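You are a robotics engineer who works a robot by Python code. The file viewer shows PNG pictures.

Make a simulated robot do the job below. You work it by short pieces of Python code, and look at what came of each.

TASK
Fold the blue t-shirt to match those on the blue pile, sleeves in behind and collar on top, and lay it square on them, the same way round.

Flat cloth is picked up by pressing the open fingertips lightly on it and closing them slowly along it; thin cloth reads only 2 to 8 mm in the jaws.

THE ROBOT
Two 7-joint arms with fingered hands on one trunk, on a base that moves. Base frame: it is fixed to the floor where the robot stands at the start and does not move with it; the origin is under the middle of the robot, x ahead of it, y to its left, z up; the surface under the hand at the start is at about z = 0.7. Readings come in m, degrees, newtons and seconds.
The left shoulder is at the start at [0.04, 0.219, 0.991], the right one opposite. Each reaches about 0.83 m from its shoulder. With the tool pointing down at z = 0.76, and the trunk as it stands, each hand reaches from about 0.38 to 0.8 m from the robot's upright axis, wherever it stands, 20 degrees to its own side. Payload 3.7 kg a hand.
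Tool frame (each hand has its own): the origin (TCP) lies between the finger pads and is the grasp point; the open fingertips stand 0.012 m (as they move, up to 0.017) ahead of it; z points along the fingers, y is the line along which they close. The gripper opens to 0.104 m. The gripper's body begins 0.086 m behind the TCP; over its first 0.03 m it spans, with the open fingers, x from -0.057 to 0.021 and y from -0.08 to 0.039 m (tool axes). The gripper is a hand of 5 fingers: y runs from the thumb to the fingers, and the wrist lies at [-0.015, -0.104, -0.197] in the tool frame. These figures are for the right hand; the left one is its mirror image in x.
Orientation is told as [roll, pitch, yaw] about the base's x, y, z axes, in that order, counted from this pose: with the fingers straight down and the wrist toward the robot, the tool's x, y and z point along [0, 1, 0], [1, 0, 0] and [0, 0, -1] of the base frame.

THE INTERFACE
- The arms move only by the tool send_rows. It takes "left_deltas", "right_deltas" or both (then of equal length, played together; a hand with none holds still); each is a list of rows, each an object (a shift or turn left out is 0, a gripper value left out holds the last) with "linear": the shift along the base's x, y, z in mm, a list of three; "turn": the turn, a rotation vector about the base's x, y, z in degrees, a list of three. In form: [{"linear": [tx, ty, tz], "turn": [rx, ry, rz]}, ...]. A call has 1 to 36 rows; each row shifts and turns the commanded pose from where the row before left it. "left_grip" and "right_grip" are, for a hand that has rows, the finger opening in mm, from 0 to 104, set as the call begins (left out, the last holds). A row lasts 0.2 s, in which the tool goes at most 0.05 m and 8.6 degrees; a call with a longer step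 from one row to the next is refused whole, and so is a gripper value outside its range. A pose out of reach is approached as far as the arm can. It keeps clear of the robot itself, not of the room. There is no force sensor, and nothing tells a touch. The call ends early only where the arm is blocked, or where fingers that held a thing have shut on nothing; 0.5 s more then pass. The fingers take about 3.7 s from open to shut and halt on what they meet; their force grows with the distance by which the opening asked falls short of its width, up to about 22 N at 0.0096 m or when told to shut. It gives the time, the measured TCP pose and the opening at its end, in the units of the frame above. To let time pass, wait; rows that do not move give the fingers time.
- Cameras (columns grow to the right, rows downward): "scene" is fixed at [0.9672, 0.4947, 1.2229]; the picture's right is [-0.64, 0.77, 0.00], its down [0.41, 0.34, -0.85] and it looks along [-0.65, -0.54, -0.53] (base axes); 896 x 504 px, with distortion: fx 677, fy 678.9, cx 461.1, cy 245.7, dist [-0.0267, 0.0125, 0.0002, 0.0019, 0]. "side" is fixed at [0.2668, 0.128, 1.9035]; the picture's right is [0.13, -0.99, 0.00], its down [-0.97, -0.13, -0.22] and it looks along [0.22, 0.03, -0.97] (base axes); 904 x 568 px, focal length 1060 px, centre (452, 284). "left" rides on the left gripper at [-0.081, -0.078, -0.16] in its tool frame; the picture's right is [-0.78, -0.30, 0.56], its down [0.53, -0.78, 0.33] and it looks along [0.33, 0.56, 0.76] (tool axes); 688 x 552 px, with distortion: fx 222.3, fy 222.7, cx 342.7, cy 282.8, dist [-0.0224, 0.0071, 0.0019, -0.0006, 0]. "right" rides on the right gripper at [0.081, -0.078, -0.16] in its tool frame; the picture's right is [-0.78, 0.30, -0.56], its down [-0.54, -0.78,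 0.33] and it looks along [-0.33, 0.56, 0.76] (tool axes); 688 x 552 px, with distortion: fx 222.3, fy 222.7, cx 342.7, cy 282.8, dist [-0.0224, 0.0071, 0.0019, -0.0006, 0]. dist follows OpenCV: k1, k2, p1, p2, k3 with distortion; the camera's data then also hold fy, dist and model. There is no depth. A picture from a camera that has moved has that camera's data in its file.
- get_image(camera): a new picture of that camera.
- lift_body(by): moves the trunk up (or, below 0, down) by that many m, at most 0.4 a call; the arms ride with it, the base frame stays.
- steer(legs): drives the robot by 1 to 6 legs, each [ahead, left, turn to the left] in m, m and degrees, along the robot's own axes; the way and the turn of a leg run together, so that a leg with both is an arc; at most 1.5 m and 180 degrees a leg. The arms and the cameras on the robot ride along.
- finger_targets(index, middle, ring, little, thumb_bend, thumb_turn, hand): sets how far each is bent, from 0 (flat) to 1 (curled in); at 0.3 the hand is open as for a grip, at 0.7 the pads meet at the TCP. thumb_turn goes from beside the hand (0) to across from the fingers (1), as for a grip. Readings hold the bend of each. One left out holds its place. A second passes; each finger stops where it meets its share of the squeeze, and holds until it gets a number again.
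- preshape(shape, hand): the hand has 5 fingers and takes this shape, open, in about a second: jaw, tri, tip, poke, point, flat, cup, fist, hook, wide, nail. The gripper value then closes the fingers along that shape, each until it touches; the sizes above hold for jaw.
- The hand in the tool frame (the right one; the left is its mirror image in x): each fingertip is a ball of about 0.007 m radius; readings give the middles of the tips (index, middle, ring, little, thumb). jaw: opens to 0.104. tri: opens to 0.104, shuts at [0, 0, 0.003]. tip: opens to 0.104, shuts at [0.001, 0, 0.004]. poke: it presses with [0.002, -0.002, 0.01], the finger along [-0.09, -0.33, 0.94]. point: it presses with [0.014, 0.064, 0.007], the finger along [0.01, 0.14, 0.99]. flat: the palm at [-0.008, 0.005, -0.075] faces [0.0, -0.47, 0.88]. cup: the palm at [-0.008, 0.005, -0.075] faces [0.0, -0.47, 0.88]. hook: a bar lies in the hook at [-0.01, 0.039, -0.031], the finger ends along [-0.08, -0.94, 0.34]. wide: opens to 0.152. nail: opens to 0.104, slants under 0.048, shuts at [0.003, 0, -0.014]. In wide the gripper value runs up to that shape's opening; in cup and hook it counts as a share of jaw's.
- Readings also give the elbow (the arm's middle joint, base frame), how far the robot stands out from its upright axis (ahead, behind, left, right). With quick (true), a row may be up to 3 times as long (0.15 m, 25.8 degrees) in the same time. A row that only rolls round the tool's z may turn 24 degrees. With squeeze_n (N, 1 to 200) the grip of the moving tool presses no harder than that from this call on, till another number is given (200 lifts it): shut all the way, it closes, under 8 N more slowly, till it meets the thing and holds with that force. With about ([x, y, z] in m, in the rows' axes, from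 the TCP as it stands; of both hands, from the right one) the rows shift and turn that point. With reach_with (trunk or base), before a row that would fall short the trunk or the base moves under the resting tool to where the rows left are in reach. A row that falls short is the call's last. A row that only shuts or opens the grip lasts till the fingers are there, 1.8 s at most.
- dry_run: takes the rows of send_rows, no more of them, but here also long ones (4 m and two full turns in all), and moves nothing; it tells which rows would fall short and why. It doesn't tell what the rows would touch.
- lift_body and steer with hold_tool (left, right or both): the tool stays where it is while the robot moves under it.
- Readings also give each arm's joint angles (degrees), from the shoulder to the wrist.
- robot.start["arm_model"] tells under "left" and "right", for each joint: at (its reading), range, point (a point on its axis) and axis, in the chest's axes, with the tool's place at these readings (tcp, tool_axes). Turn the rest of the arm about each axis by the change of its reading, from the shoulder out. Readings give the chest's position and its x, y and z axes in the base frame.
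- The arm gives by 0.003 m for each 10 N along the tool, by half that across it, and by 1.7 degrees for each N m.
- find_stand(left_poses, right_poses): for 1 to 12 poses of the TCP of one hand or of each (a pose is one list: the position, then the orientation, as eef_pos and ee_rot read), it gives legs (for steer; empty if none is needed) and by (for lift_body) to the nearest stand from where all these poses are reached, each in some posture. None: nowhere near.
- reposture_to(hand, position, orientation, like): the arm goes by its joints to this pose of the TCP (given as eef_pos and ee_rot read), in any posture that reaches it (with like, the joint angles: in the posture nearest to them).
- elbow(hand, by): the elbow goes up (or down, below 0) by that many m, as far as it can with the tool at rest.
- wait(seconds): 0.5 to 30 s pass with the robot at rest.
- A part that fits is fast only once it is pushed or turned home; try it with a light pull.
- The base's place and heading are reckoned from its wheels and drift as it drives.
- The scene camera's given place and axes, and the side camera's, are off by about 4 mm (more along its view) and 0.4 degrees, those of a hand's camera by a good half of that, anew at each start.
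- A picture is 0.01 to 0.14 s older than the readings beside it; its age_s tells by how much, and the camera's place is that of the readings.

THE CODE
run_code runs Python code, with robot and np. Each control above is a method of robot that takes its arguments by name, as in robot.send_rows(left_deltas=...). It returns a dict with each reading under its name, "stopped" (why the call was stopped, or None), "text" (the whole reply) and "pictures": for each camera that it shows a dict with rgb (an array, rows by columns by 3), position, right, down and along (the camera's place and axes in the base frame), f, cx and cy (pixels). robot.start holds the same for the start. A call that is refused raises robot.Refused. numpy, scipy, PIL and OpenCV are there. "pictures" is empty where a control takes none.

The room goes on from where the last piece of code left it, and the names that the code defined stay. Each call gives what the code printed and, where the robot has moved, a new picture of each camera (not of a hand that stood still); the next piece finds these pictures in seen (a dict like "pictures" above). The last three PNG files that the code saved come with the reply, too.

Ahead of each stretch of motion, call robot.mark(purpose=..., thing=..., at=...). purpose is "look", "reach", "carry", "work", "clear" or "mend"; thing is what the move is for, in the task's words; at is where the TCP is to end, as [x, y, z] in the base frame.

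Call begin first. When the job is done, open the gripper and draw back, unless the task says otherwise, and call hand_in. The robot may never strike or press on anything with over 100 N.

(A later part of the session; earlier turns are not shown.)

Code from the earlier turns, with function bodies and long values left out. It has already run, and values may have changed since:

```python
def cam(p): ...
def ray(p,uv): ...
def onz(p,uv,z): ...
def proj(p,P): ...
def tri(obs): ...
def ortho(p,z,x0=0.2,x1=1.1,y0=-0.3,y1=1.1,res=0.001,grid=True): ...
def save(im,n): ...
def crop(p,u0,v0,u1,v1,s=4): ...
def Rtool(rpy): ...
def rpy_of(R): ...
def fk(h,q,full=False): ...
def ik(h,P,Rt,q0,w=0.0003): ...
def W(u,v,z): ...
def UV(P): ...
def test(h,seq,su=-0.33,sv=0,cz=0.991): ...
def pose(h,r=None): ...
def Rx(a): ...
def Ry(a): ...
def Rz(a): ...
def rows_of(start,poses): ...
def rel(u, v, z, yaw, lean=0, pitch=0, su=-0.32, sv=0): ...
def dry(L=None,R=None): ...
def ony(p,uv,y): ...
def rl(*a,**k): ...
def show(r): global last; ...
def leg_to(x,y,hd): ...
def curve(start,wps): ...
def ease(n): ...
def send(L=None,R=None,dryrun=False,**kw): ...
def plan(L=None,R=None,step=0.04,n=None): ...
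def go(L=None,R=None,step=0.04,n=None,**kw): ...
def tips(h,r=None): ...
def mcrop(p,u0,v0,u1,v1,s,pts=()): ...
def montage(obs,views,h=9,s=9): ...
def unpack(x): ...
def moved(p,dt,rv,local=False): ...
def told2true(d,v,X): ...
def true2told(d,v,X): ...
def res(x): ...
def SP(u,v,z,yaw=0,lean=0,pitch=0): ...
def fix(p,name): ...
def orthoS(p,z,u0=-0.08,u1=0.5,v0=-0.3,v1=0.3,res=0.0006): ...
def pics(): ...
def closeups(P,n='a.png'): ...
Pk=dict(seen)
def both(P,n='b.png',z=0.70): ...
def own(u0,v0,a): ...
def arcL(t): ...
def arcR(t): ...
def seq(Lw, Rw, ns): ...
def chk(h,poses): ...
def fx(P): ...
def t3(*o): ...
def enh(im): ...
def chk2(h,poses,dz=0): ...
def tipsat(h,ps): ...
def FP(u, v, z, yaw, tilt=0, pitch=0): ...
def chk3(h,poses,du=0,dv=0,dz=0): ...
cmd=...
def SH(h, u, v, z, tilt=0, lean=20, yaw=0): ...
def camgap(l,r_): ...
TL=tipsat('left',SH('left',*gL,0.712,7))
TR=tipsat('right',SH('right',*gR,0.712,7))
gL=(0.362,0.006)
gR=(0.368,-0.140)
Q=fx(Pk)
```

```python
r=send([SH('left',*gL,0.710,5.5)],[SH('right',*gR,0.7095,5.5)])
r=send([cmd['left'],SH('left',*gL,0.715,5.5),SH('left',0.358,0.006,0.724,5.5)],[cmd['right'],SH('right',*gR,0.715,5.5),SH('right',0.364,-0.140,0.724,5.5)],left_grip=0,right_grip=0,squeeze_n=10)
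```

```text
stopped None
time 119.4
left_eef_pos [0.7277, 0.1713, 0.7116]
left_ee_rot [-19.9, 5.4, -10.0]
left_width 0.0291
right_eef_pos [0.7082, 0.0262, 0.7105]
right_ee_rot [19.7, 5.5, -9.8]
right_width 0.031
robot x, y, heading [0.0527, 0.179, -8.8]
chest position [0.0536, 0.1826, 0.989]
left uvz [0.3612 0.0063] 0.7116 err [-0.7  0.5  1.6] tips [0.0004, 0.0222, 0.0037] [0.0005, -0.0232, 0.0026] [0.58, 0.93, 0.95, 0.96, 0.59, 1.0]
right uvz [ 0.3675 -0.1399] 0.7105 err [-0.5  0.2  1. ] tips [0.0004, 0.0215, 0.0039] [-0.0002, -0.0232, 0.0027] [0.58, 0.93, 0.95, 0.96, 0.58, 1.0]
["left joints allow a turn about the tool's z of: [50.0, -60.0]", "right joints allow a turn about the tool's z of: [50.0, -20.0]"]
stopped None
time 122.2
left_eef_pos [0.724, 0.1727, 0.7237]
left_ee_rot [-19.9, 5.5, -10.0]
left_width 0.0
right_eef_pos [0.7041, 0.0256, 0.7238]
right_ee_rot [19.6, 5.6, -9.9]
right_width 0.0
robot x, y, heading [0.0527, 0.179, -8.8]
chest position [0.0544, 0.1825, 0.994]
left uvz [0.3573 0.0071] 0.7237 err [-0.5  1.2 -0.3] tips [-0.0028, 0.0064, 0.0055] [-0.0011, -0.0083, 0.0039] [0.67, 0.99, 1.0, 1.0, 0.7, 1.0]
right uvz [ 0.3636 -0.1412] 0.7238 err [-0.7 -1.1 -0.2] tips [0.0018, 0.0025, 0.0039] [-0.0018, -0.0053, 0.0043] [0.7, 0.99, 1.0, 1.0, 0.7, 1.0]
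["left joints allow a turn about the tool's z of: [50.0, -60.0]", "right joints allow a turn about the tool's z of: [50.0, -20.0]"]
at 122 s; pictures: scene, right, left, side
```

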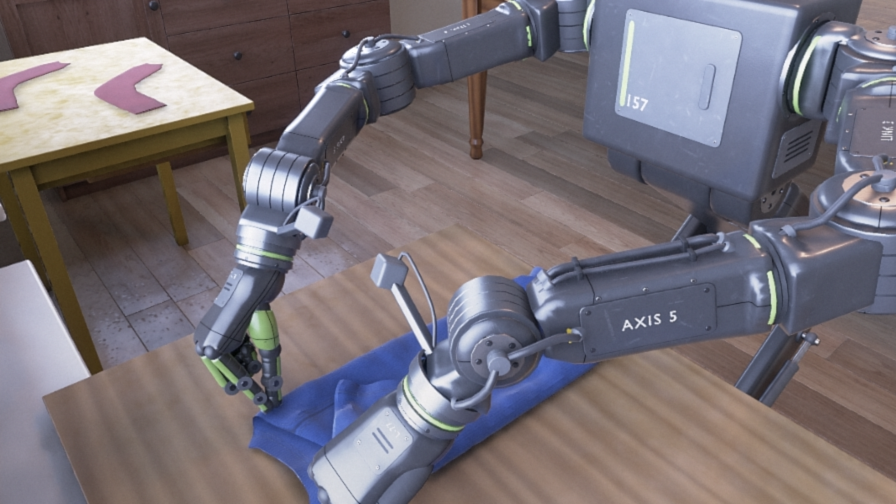

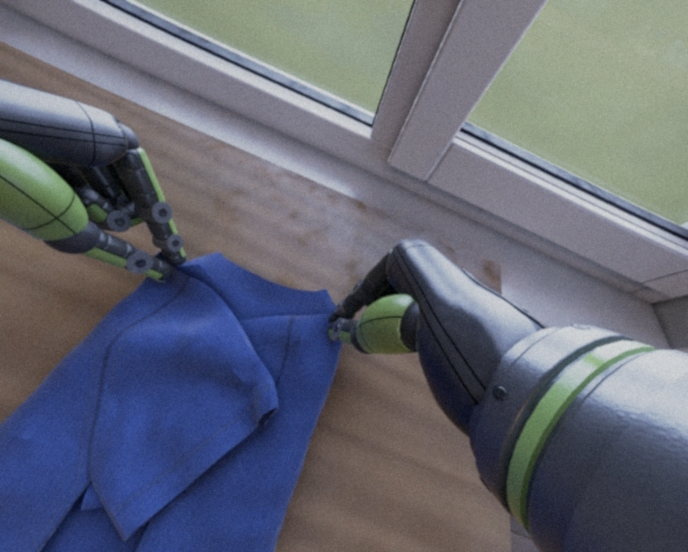

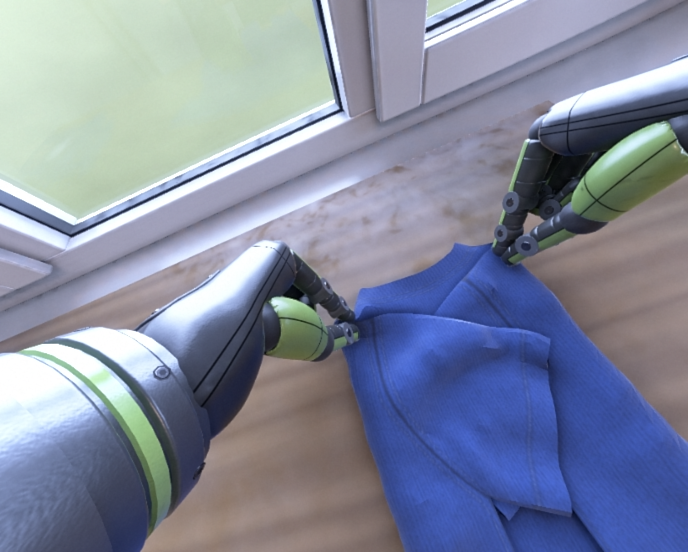

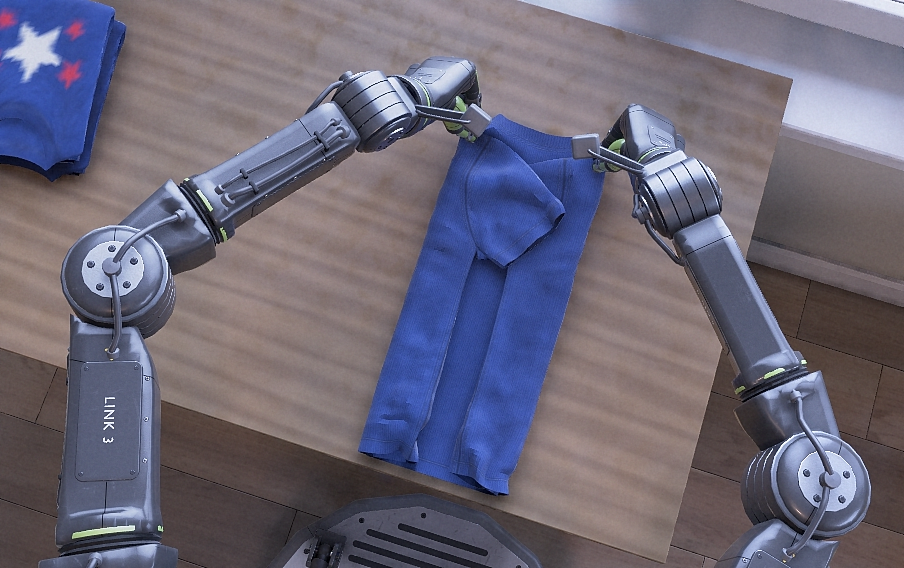

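```python
Pk.update(seen);Q=fx(Pk);both(Pk,z=0.706)
save(np.vstack([np.hstack([enh(mcrop(Q['left'],290,270,410,390,6)),enh(mcrop(Q['right'],280,270,400,390,6))]),np.hstack([enh(mcrop(Q['right'],110,200,230,320,6)),enh(mcrop(Q['left'],450,190,570,310,6))])]),'a.png')
```

```text
at 122 s; pictures: b.png, a.png
```

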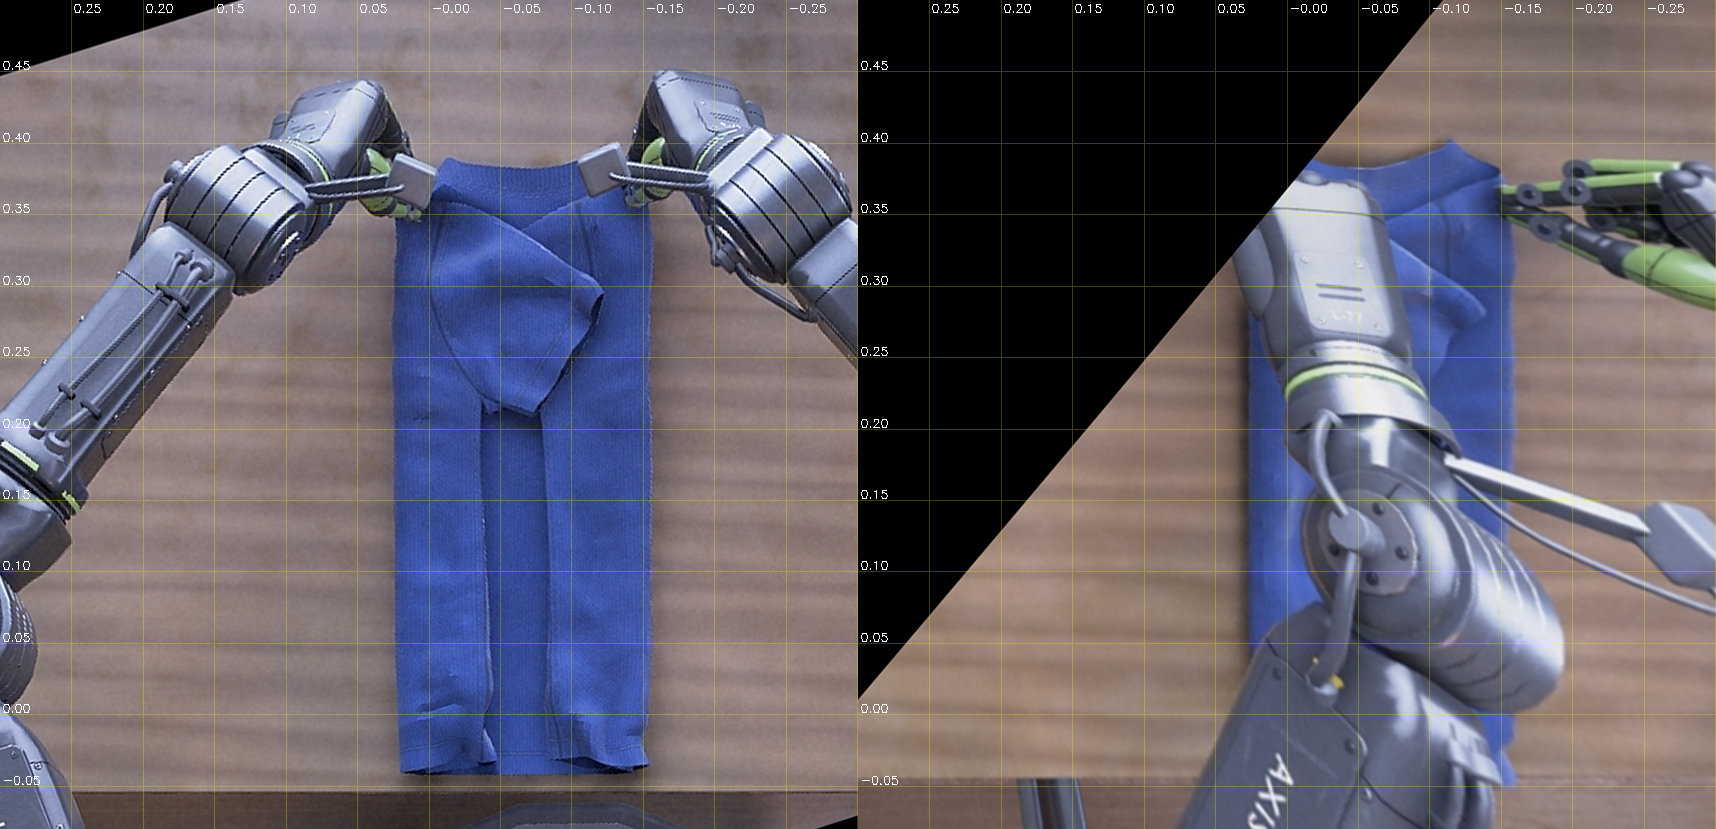

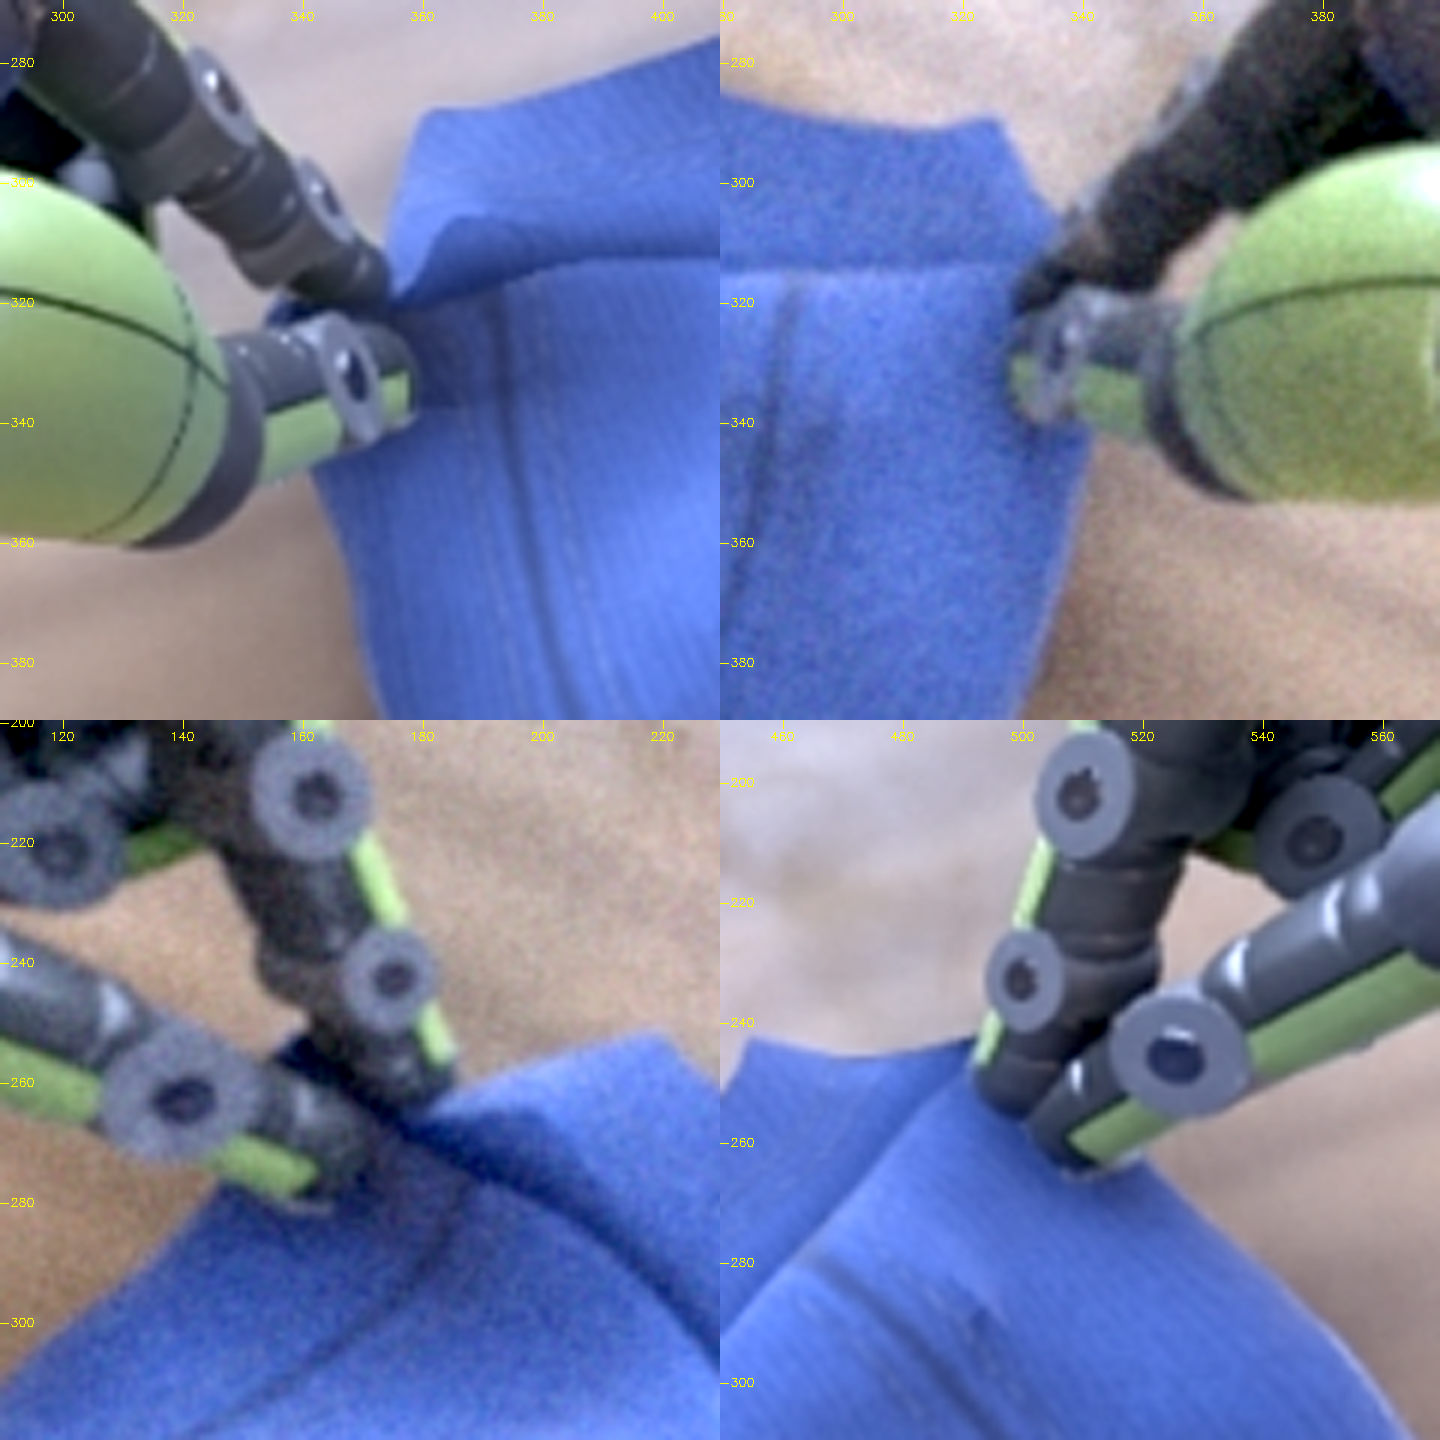

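```python
Pk=pics();Q=fx(Pk)
both(Pk)
save(np.hstack([mcrop(Q['right'],200,150,500,450,3,tips('right')[[0,4]]),mcrop(Q['left'],190,150,490,450,3,tips('left')[[0,4]])]),'h.png')
save(np.vstack([enh(Pk['scene']['rgb'])]),'s.png')
```

```text
at 123 s; pictures: b.png, h.png, s.png
```

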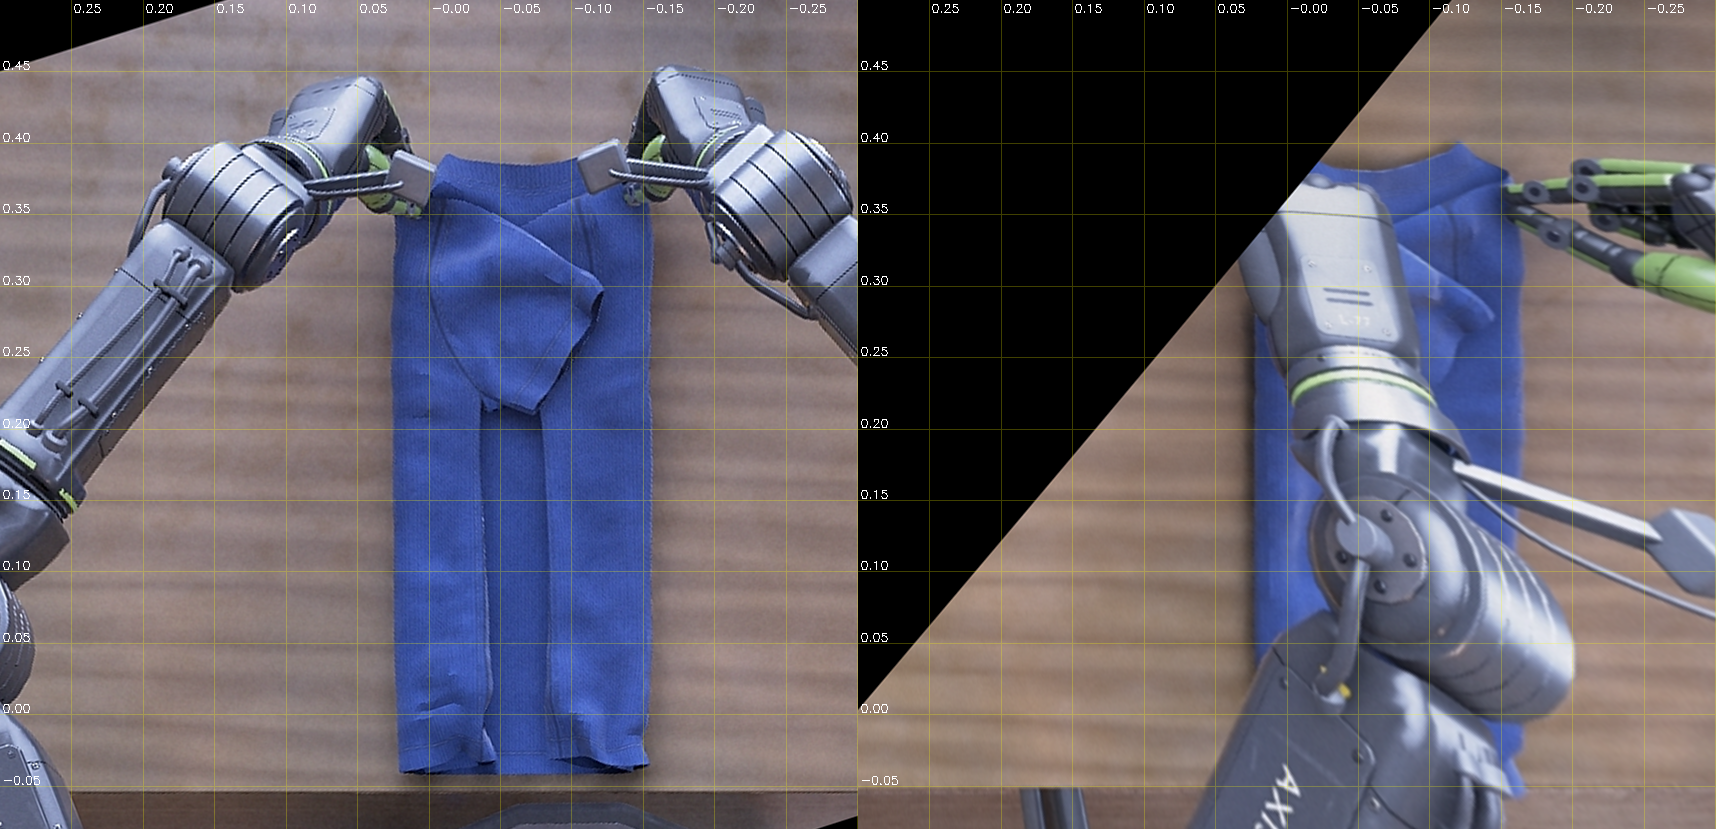

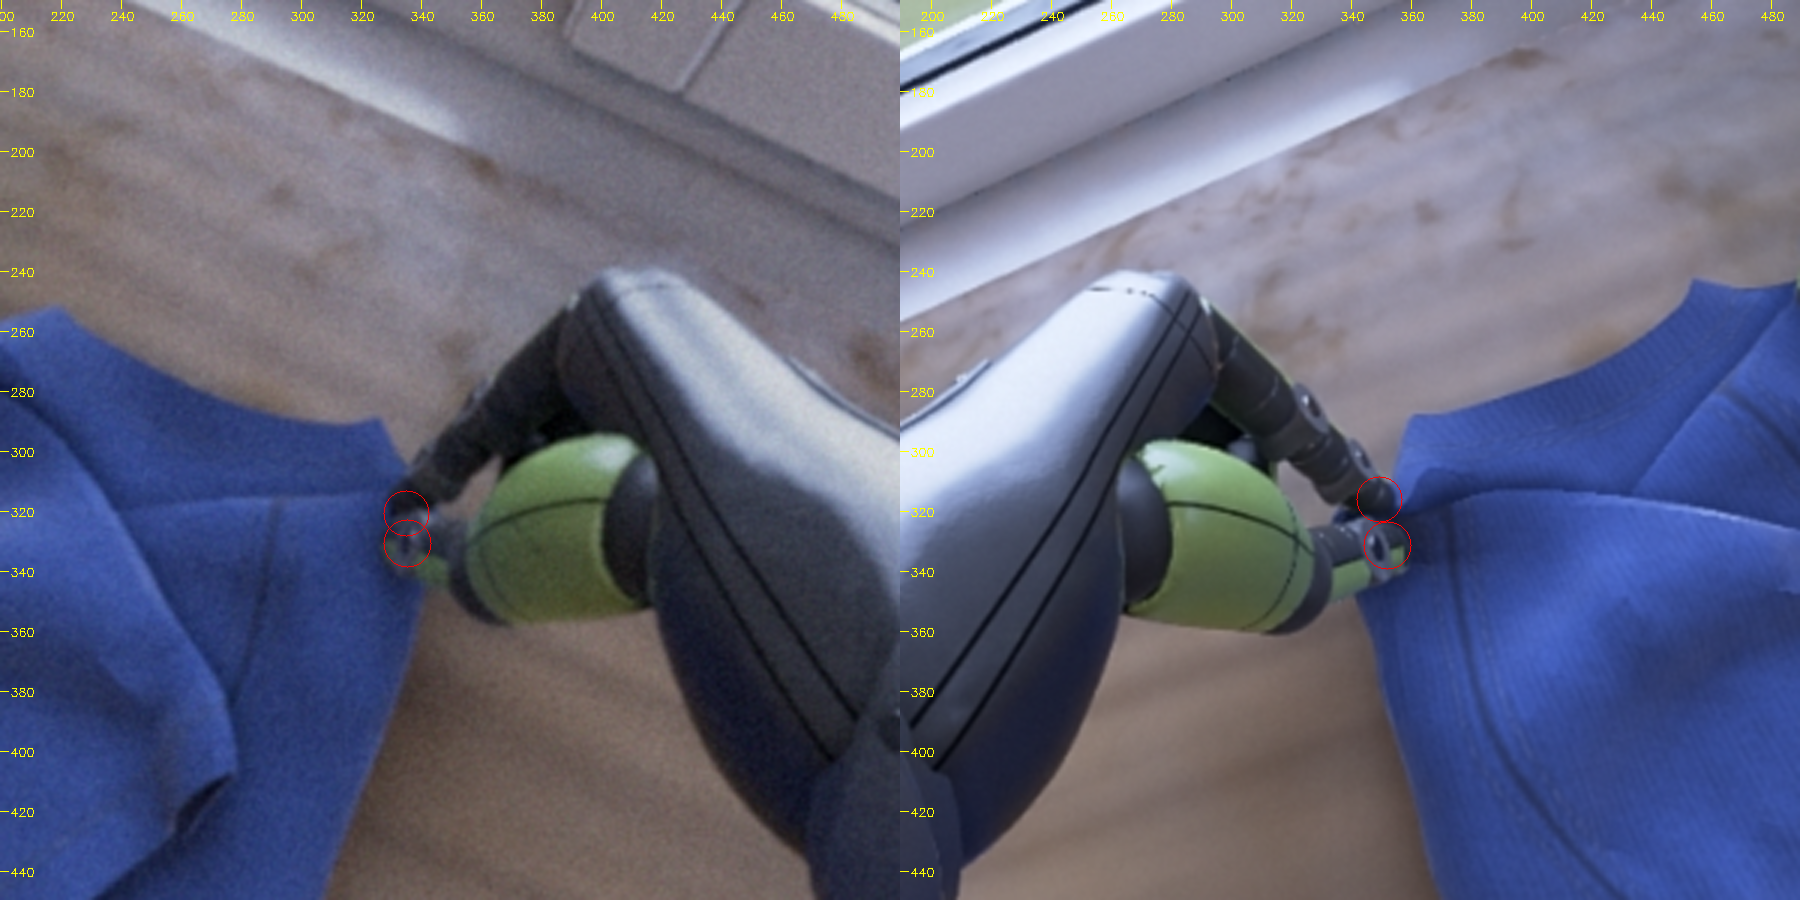

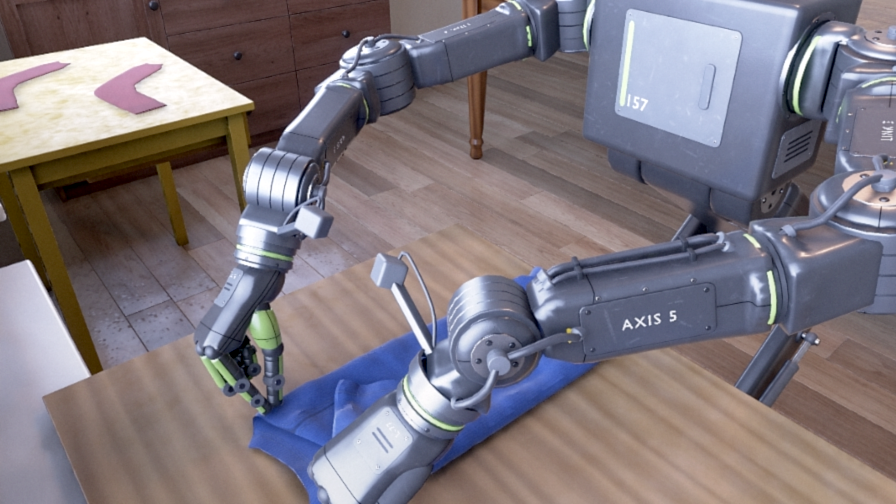

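```python
a=mcrop(Q['right'],280,270,380,370,8,tips('right')[[0,4]])
b=mcrop(Q['scene'],225,370,325,470,8,tips('right')[[0,4]])
save(np.hstack([a,b]),'h.png')
o1=orthoS(Q['right'],0.704,0.28,0.45,-0.2,0.05,0.0003);o2=orthoS(Q['scene'],0.704,0.28,0.45,-0.2,0.05,0.0003);o3=orthoS(Q['left'],0.704,0.28,0.45,-0.2,0.05,0.0003);o4=orthoS(Q['side'],0.704,0.28,0.45,-0.2,0.05,0.0003)
save(np.vstack([np.hstack([o1,o2]),np.hstack([o3,o4])]),'o.png')
print(UV(tips('right')[[0,4]]),tips('right')[[0,4],2]);print(UV(tips('left')[[0,4]]),tips('left')[[0,4],2])
```

```text
[[ 0.36573052 -0.13822423]
 [ 0.35782454 -0.14150907]] [0.72050048 0.71968474]
[[0.36332178 0.00257993]
 [0.34877447 0.00469764]] [0.71888749 0.72121797]
at 123 s; pictures: h.png, o.png
```

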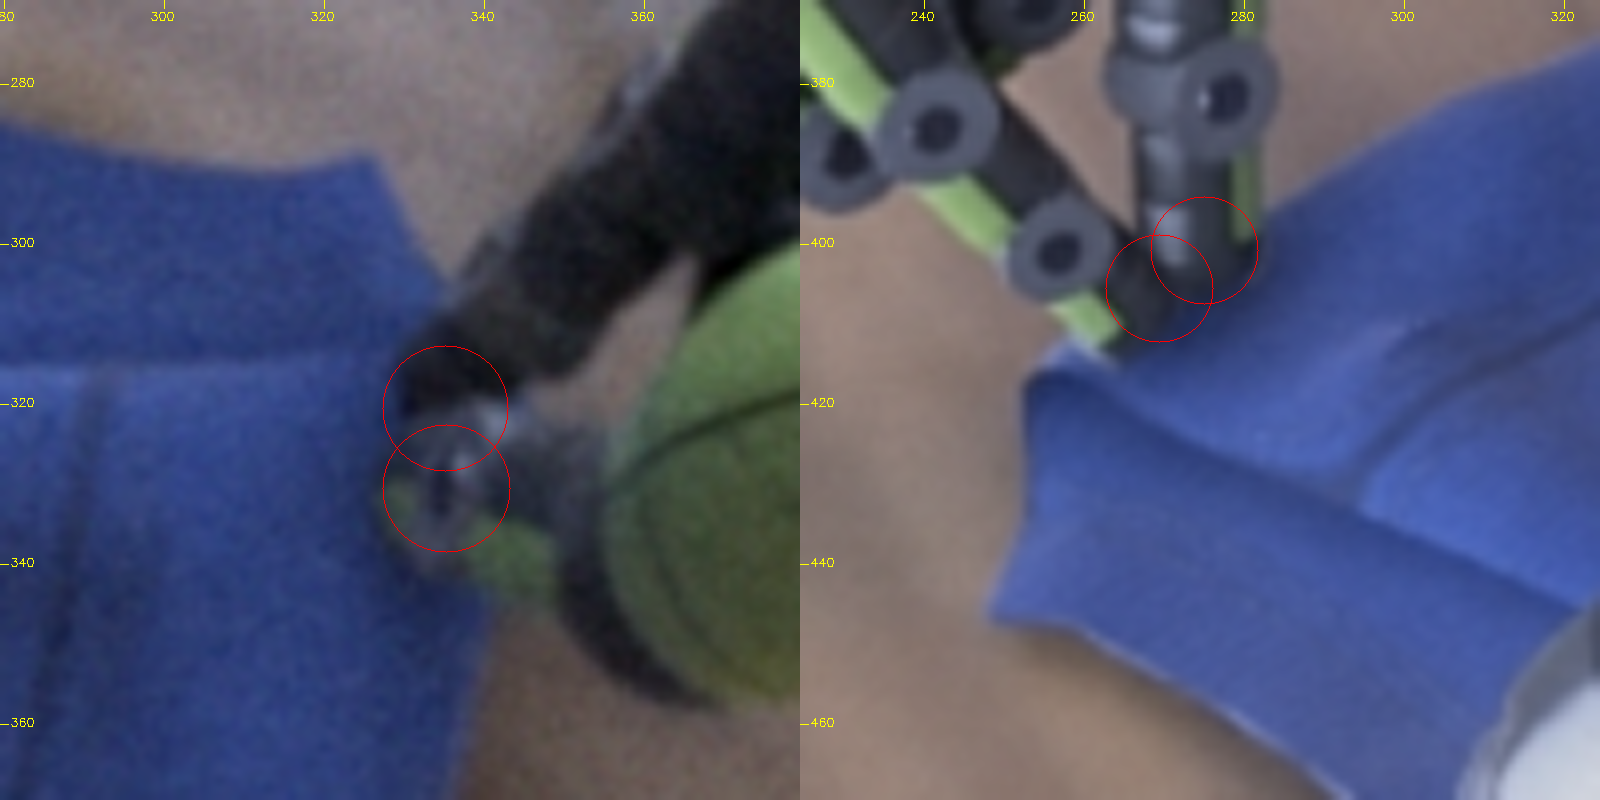

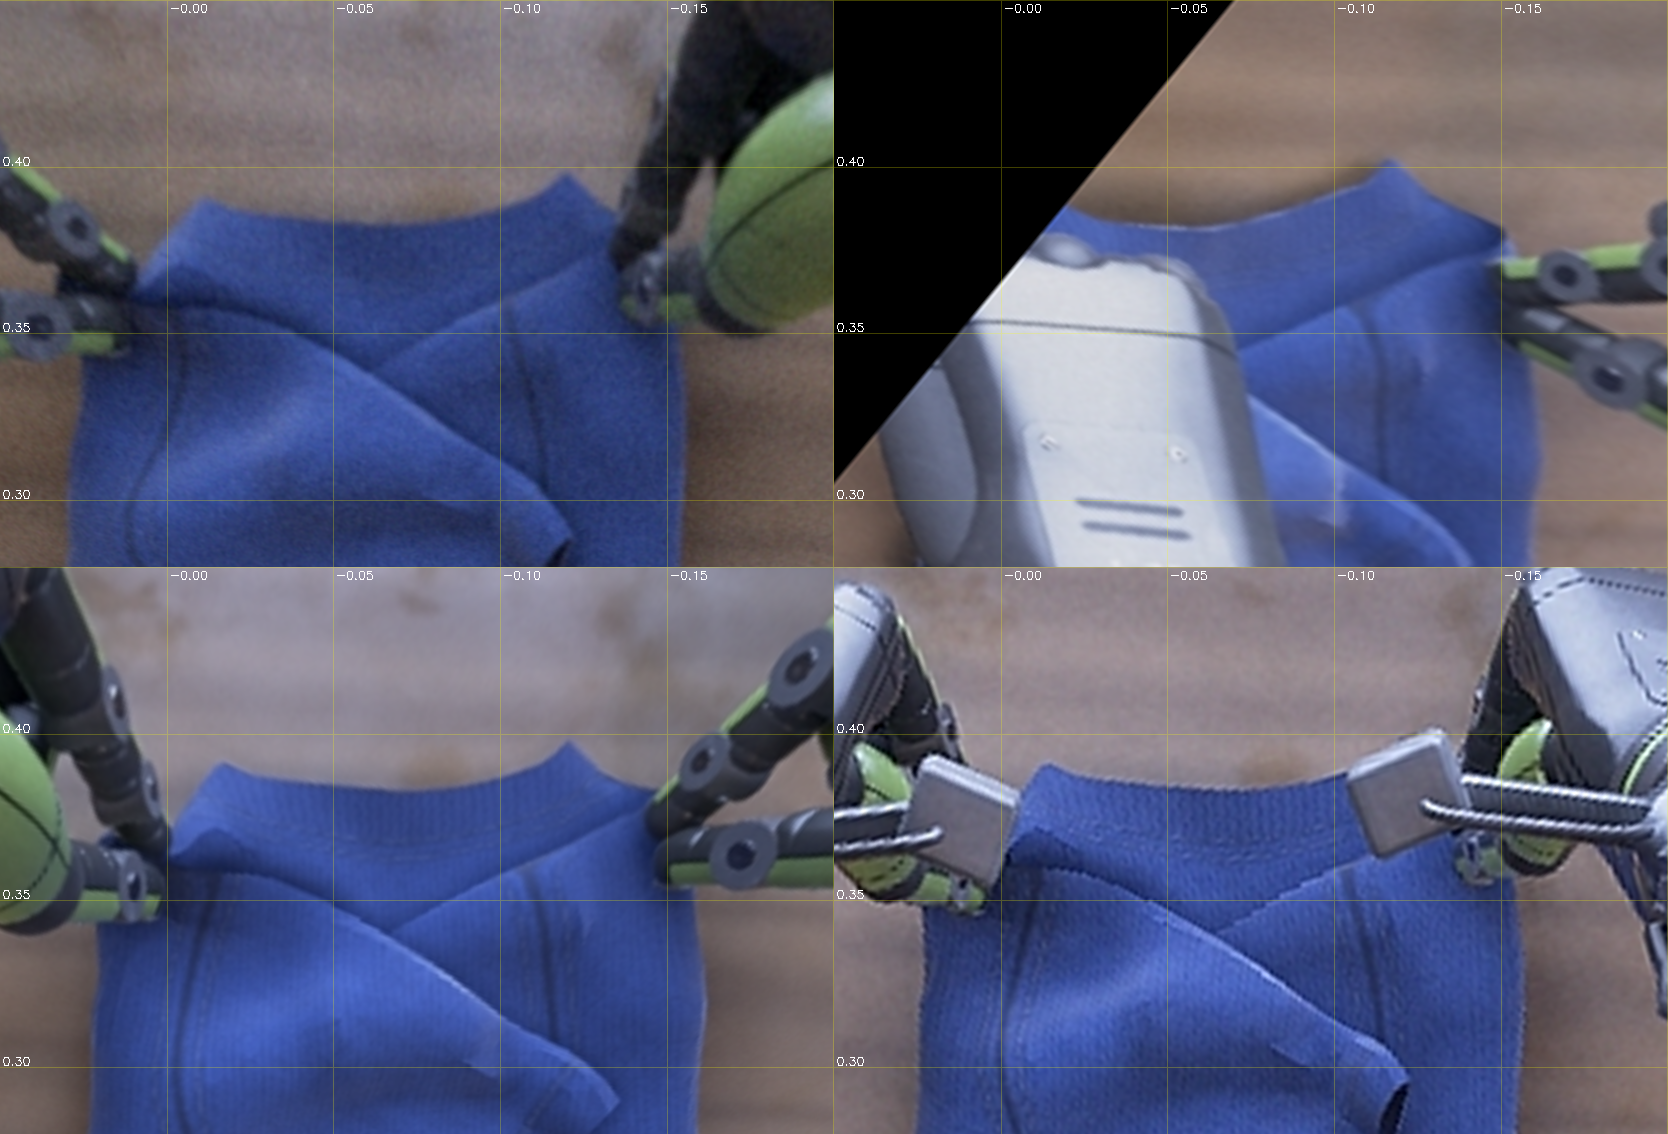

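```python
robot.mark(purpose='mend',thing='right shoulder corner of the blue t-shirt',at=list(W(0.372,-0.139,0.712)))
l,r=seq(None,[SH('right',0.369,-0.139,0.728,6.5),SH('right',0.372,-0.139,0.726,7),SH('right',0.372,-0.139,0.719,7)],[2,4,2])
rr=send(None,r,right_grip=28)
print(UV(tips('right')[[0,4]]),tips('right')[[0,4],2])
Pk.update(seen) if False else None
Pk=pics();Q=fx(Pk)
a=mcrop(Q['right'],280,270,380,370,8,tips('right')[[0,4]])
b=mcrop(Q['scene'],225,370,325,470,8,tips('right')[[0,4]])
save(np.hstack([a,b]),'h.png')
o1=orthoS(Q['right'],0.704,0.28,0.45,-0.2,0.05,0.0003);o3=orthoS(Q['left'],0.704,0.28,0.45,-0.2,0.05,0.0003)
save(np.hstack([o1,o3]),'o.png')
```

```text
stopped None
time 125.1
left_eef_pos [0.724, 0.1726, 0.7243]
left_ee_rot [-19.9, 5.5, -10.0]
left_width 0.0
right_eef_pos [0.7126, 0.026, 0.7191]
right_ee_rot [20.0, 6.9, -10.3]
right_width 0.0306
robot x, y, heading [0.0527, 0.179, -8.8]
chest position [0.0547, 0.1825, 0.994]
left uvz [0.3574 0.007 ] 0.7243 err [-0.5  1.1  0.3] tips [-0.0028, 0.0064, 0.0055] [-0.0011, -0.0083, 0.0039] [0.67, 1.0, 1.0, 1.0, 0.7, 1.0]
right uvz [ 0.3719 -0.1394] 0.7191 err [-0.2 -0.3  0.1] tips [0.0005, 0.0209, 0.0037] [-0.0007, -0.0226, 0.0032] [0.59, 0.93, 0.95, 0.96, 0.58, 1.0]
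["right joints allow a turn about the tool's z of: [50.0, -20.0]"]
[[ 0.39220808 -0.13768712]
 [ 0.34902601 -0.13883504]] [0.71330723 0.71859217]
at 125 s; pictures: scene, right, side, h.png, o.png
```

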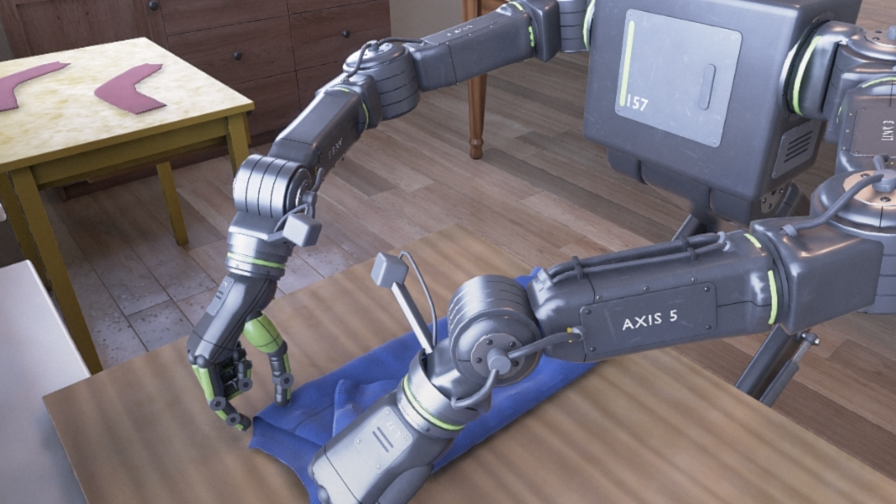

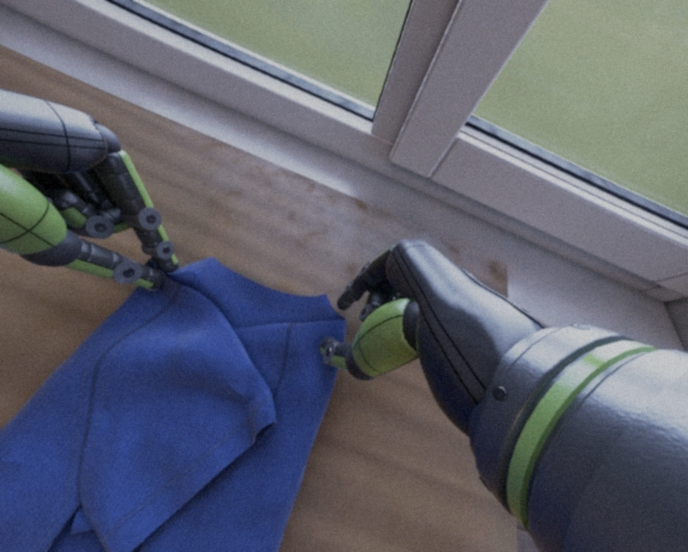

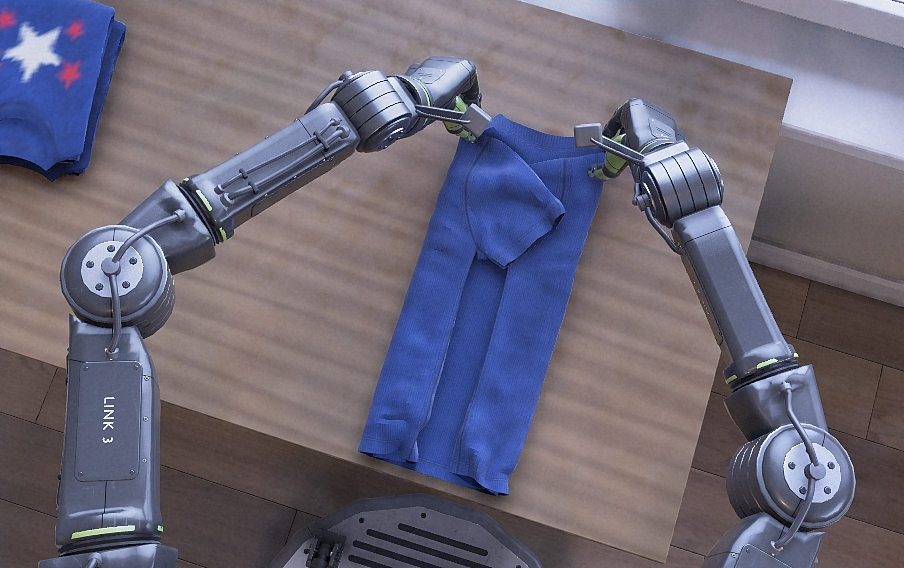

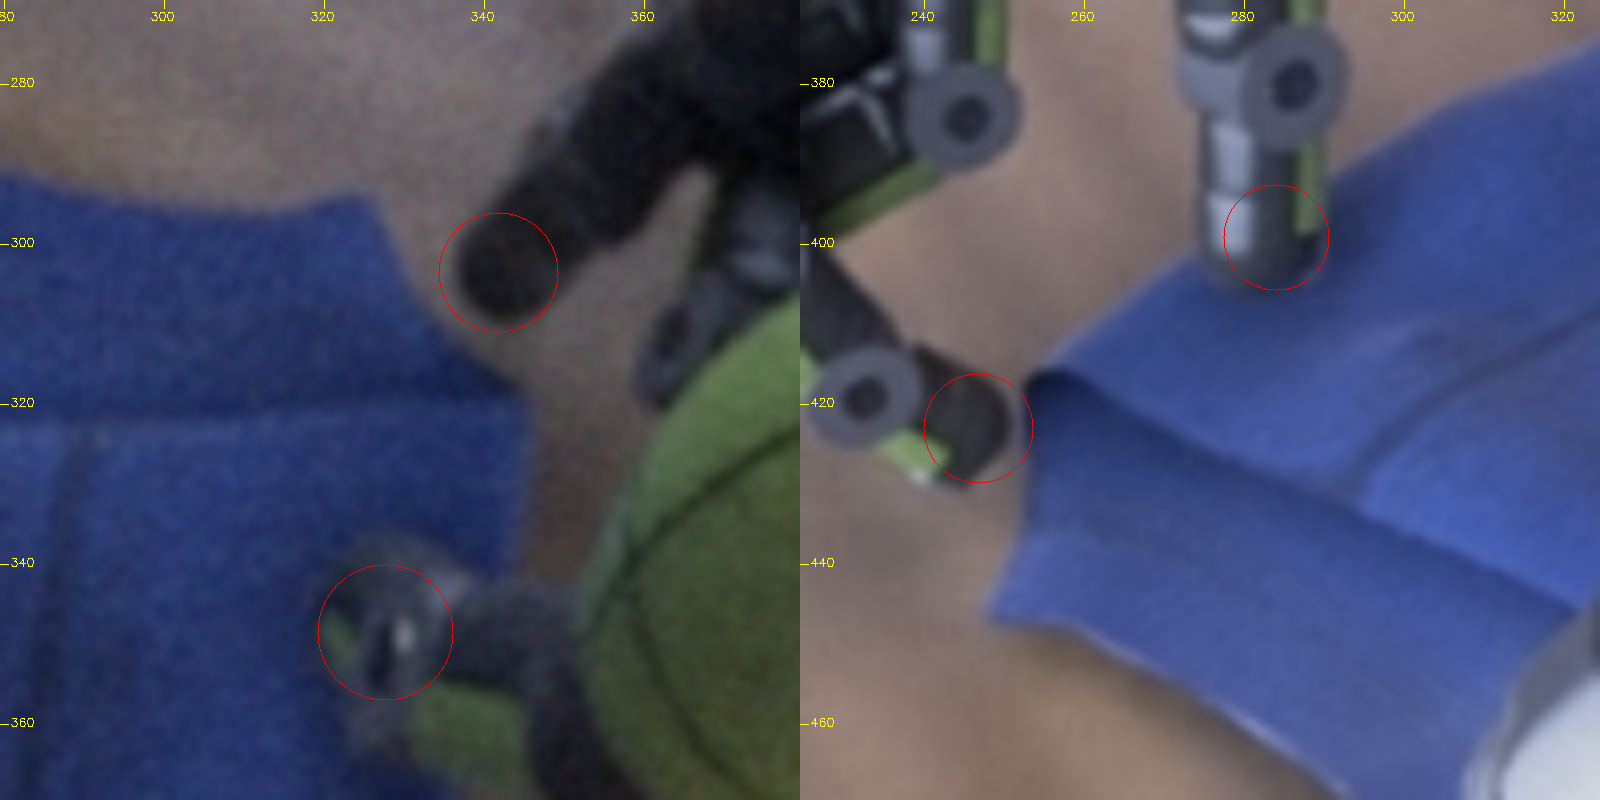

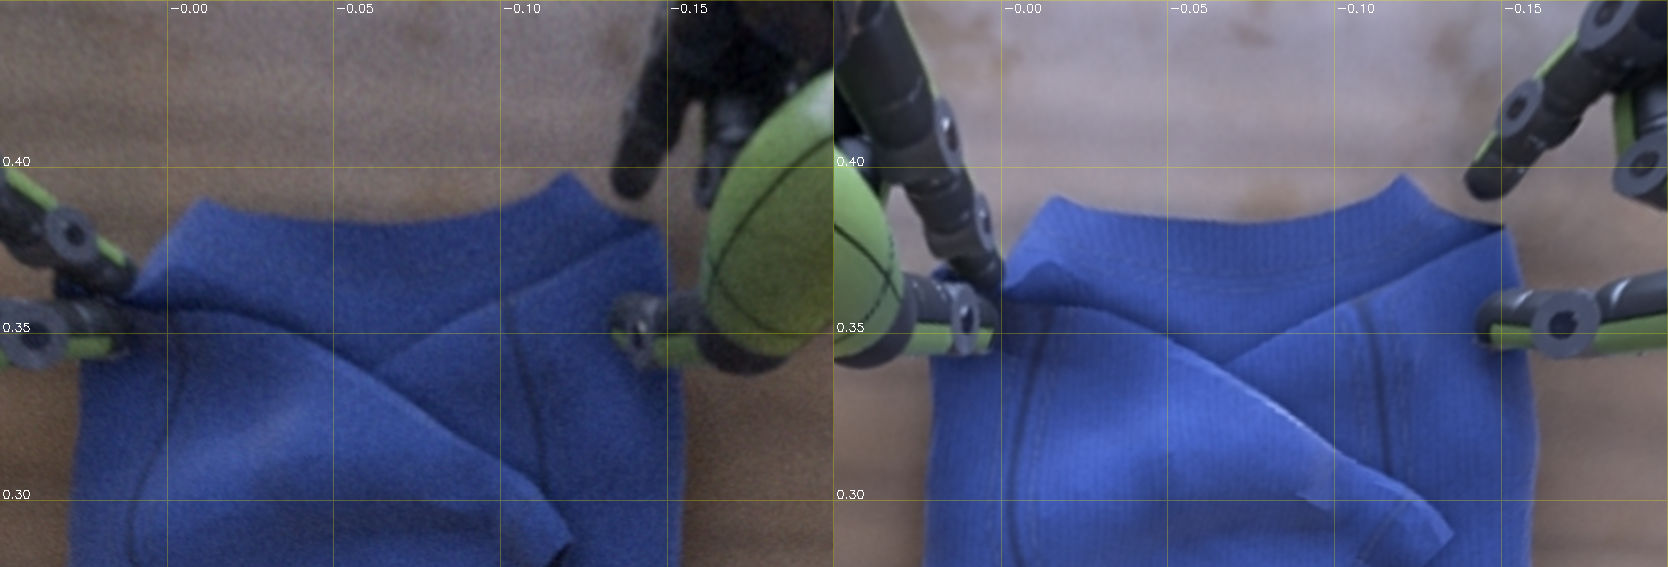

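```python
rr=send(None,[SH('right',0.372,-0.1395,z,7.5) for z in (0.715,0.711,0.7085,0.7075)])
print(UV(tips('right')[[0,4]]),tips('right')[[0,4],2])
Pk=pics();Q=fx(Pk)
a=mcrop(Q['right'],280,270,380,370,8,tips('right')[[0,4]])
b=mcrop(Q['scene'],225,370,325,470,8,tips('right')[[0,4]])
save(np.hstack([a,b]),'h.png')
```

```text
stopped None
time 126.0
left_eef_pos [0.7238, 0.1727, 0.7247]
left_ee_rot [-19.9, 5.5, -10.0]
left_width 0.0
right_eef_pos [0.713, 0.0259, 0.7105]
right_ee_rot [20.0, 7.5, -10.3]
right_width 0.0309
robot x, y, heading [0.0527, 0.179, -8.8]
chest position [0.0541, 0.1827, 0.9941]
left uvz [0.3572 0.007 ] 0.7247 err [-0.7  1.2  0.7] tips [-0.0028, 0.0064, 0.0055] [-0.0011, -0.0083, 0.0039] [0.67, 1.0, 1.0, 1.0, 0.7, 1.0]
right uvz [ 0.3723 -0.1394] 0.7105 err [0.3 0.1 3. ] tips [0.0005, 0.0209, 0.0037] [-0.0007, -0.0226, 0.0032] [0.59, 0.93, 0.95, 0.96, 0.58, 1.0]
["right joints allow a turn about the tool's z of: [40.0, -20.0]"]
[[ 0.39255765 -0.13771521]
 [ 0.34943328 -0.13886333]] [0.70449443 0.71023124]
at 126 s; pictures: scene, right, side, h.png
```

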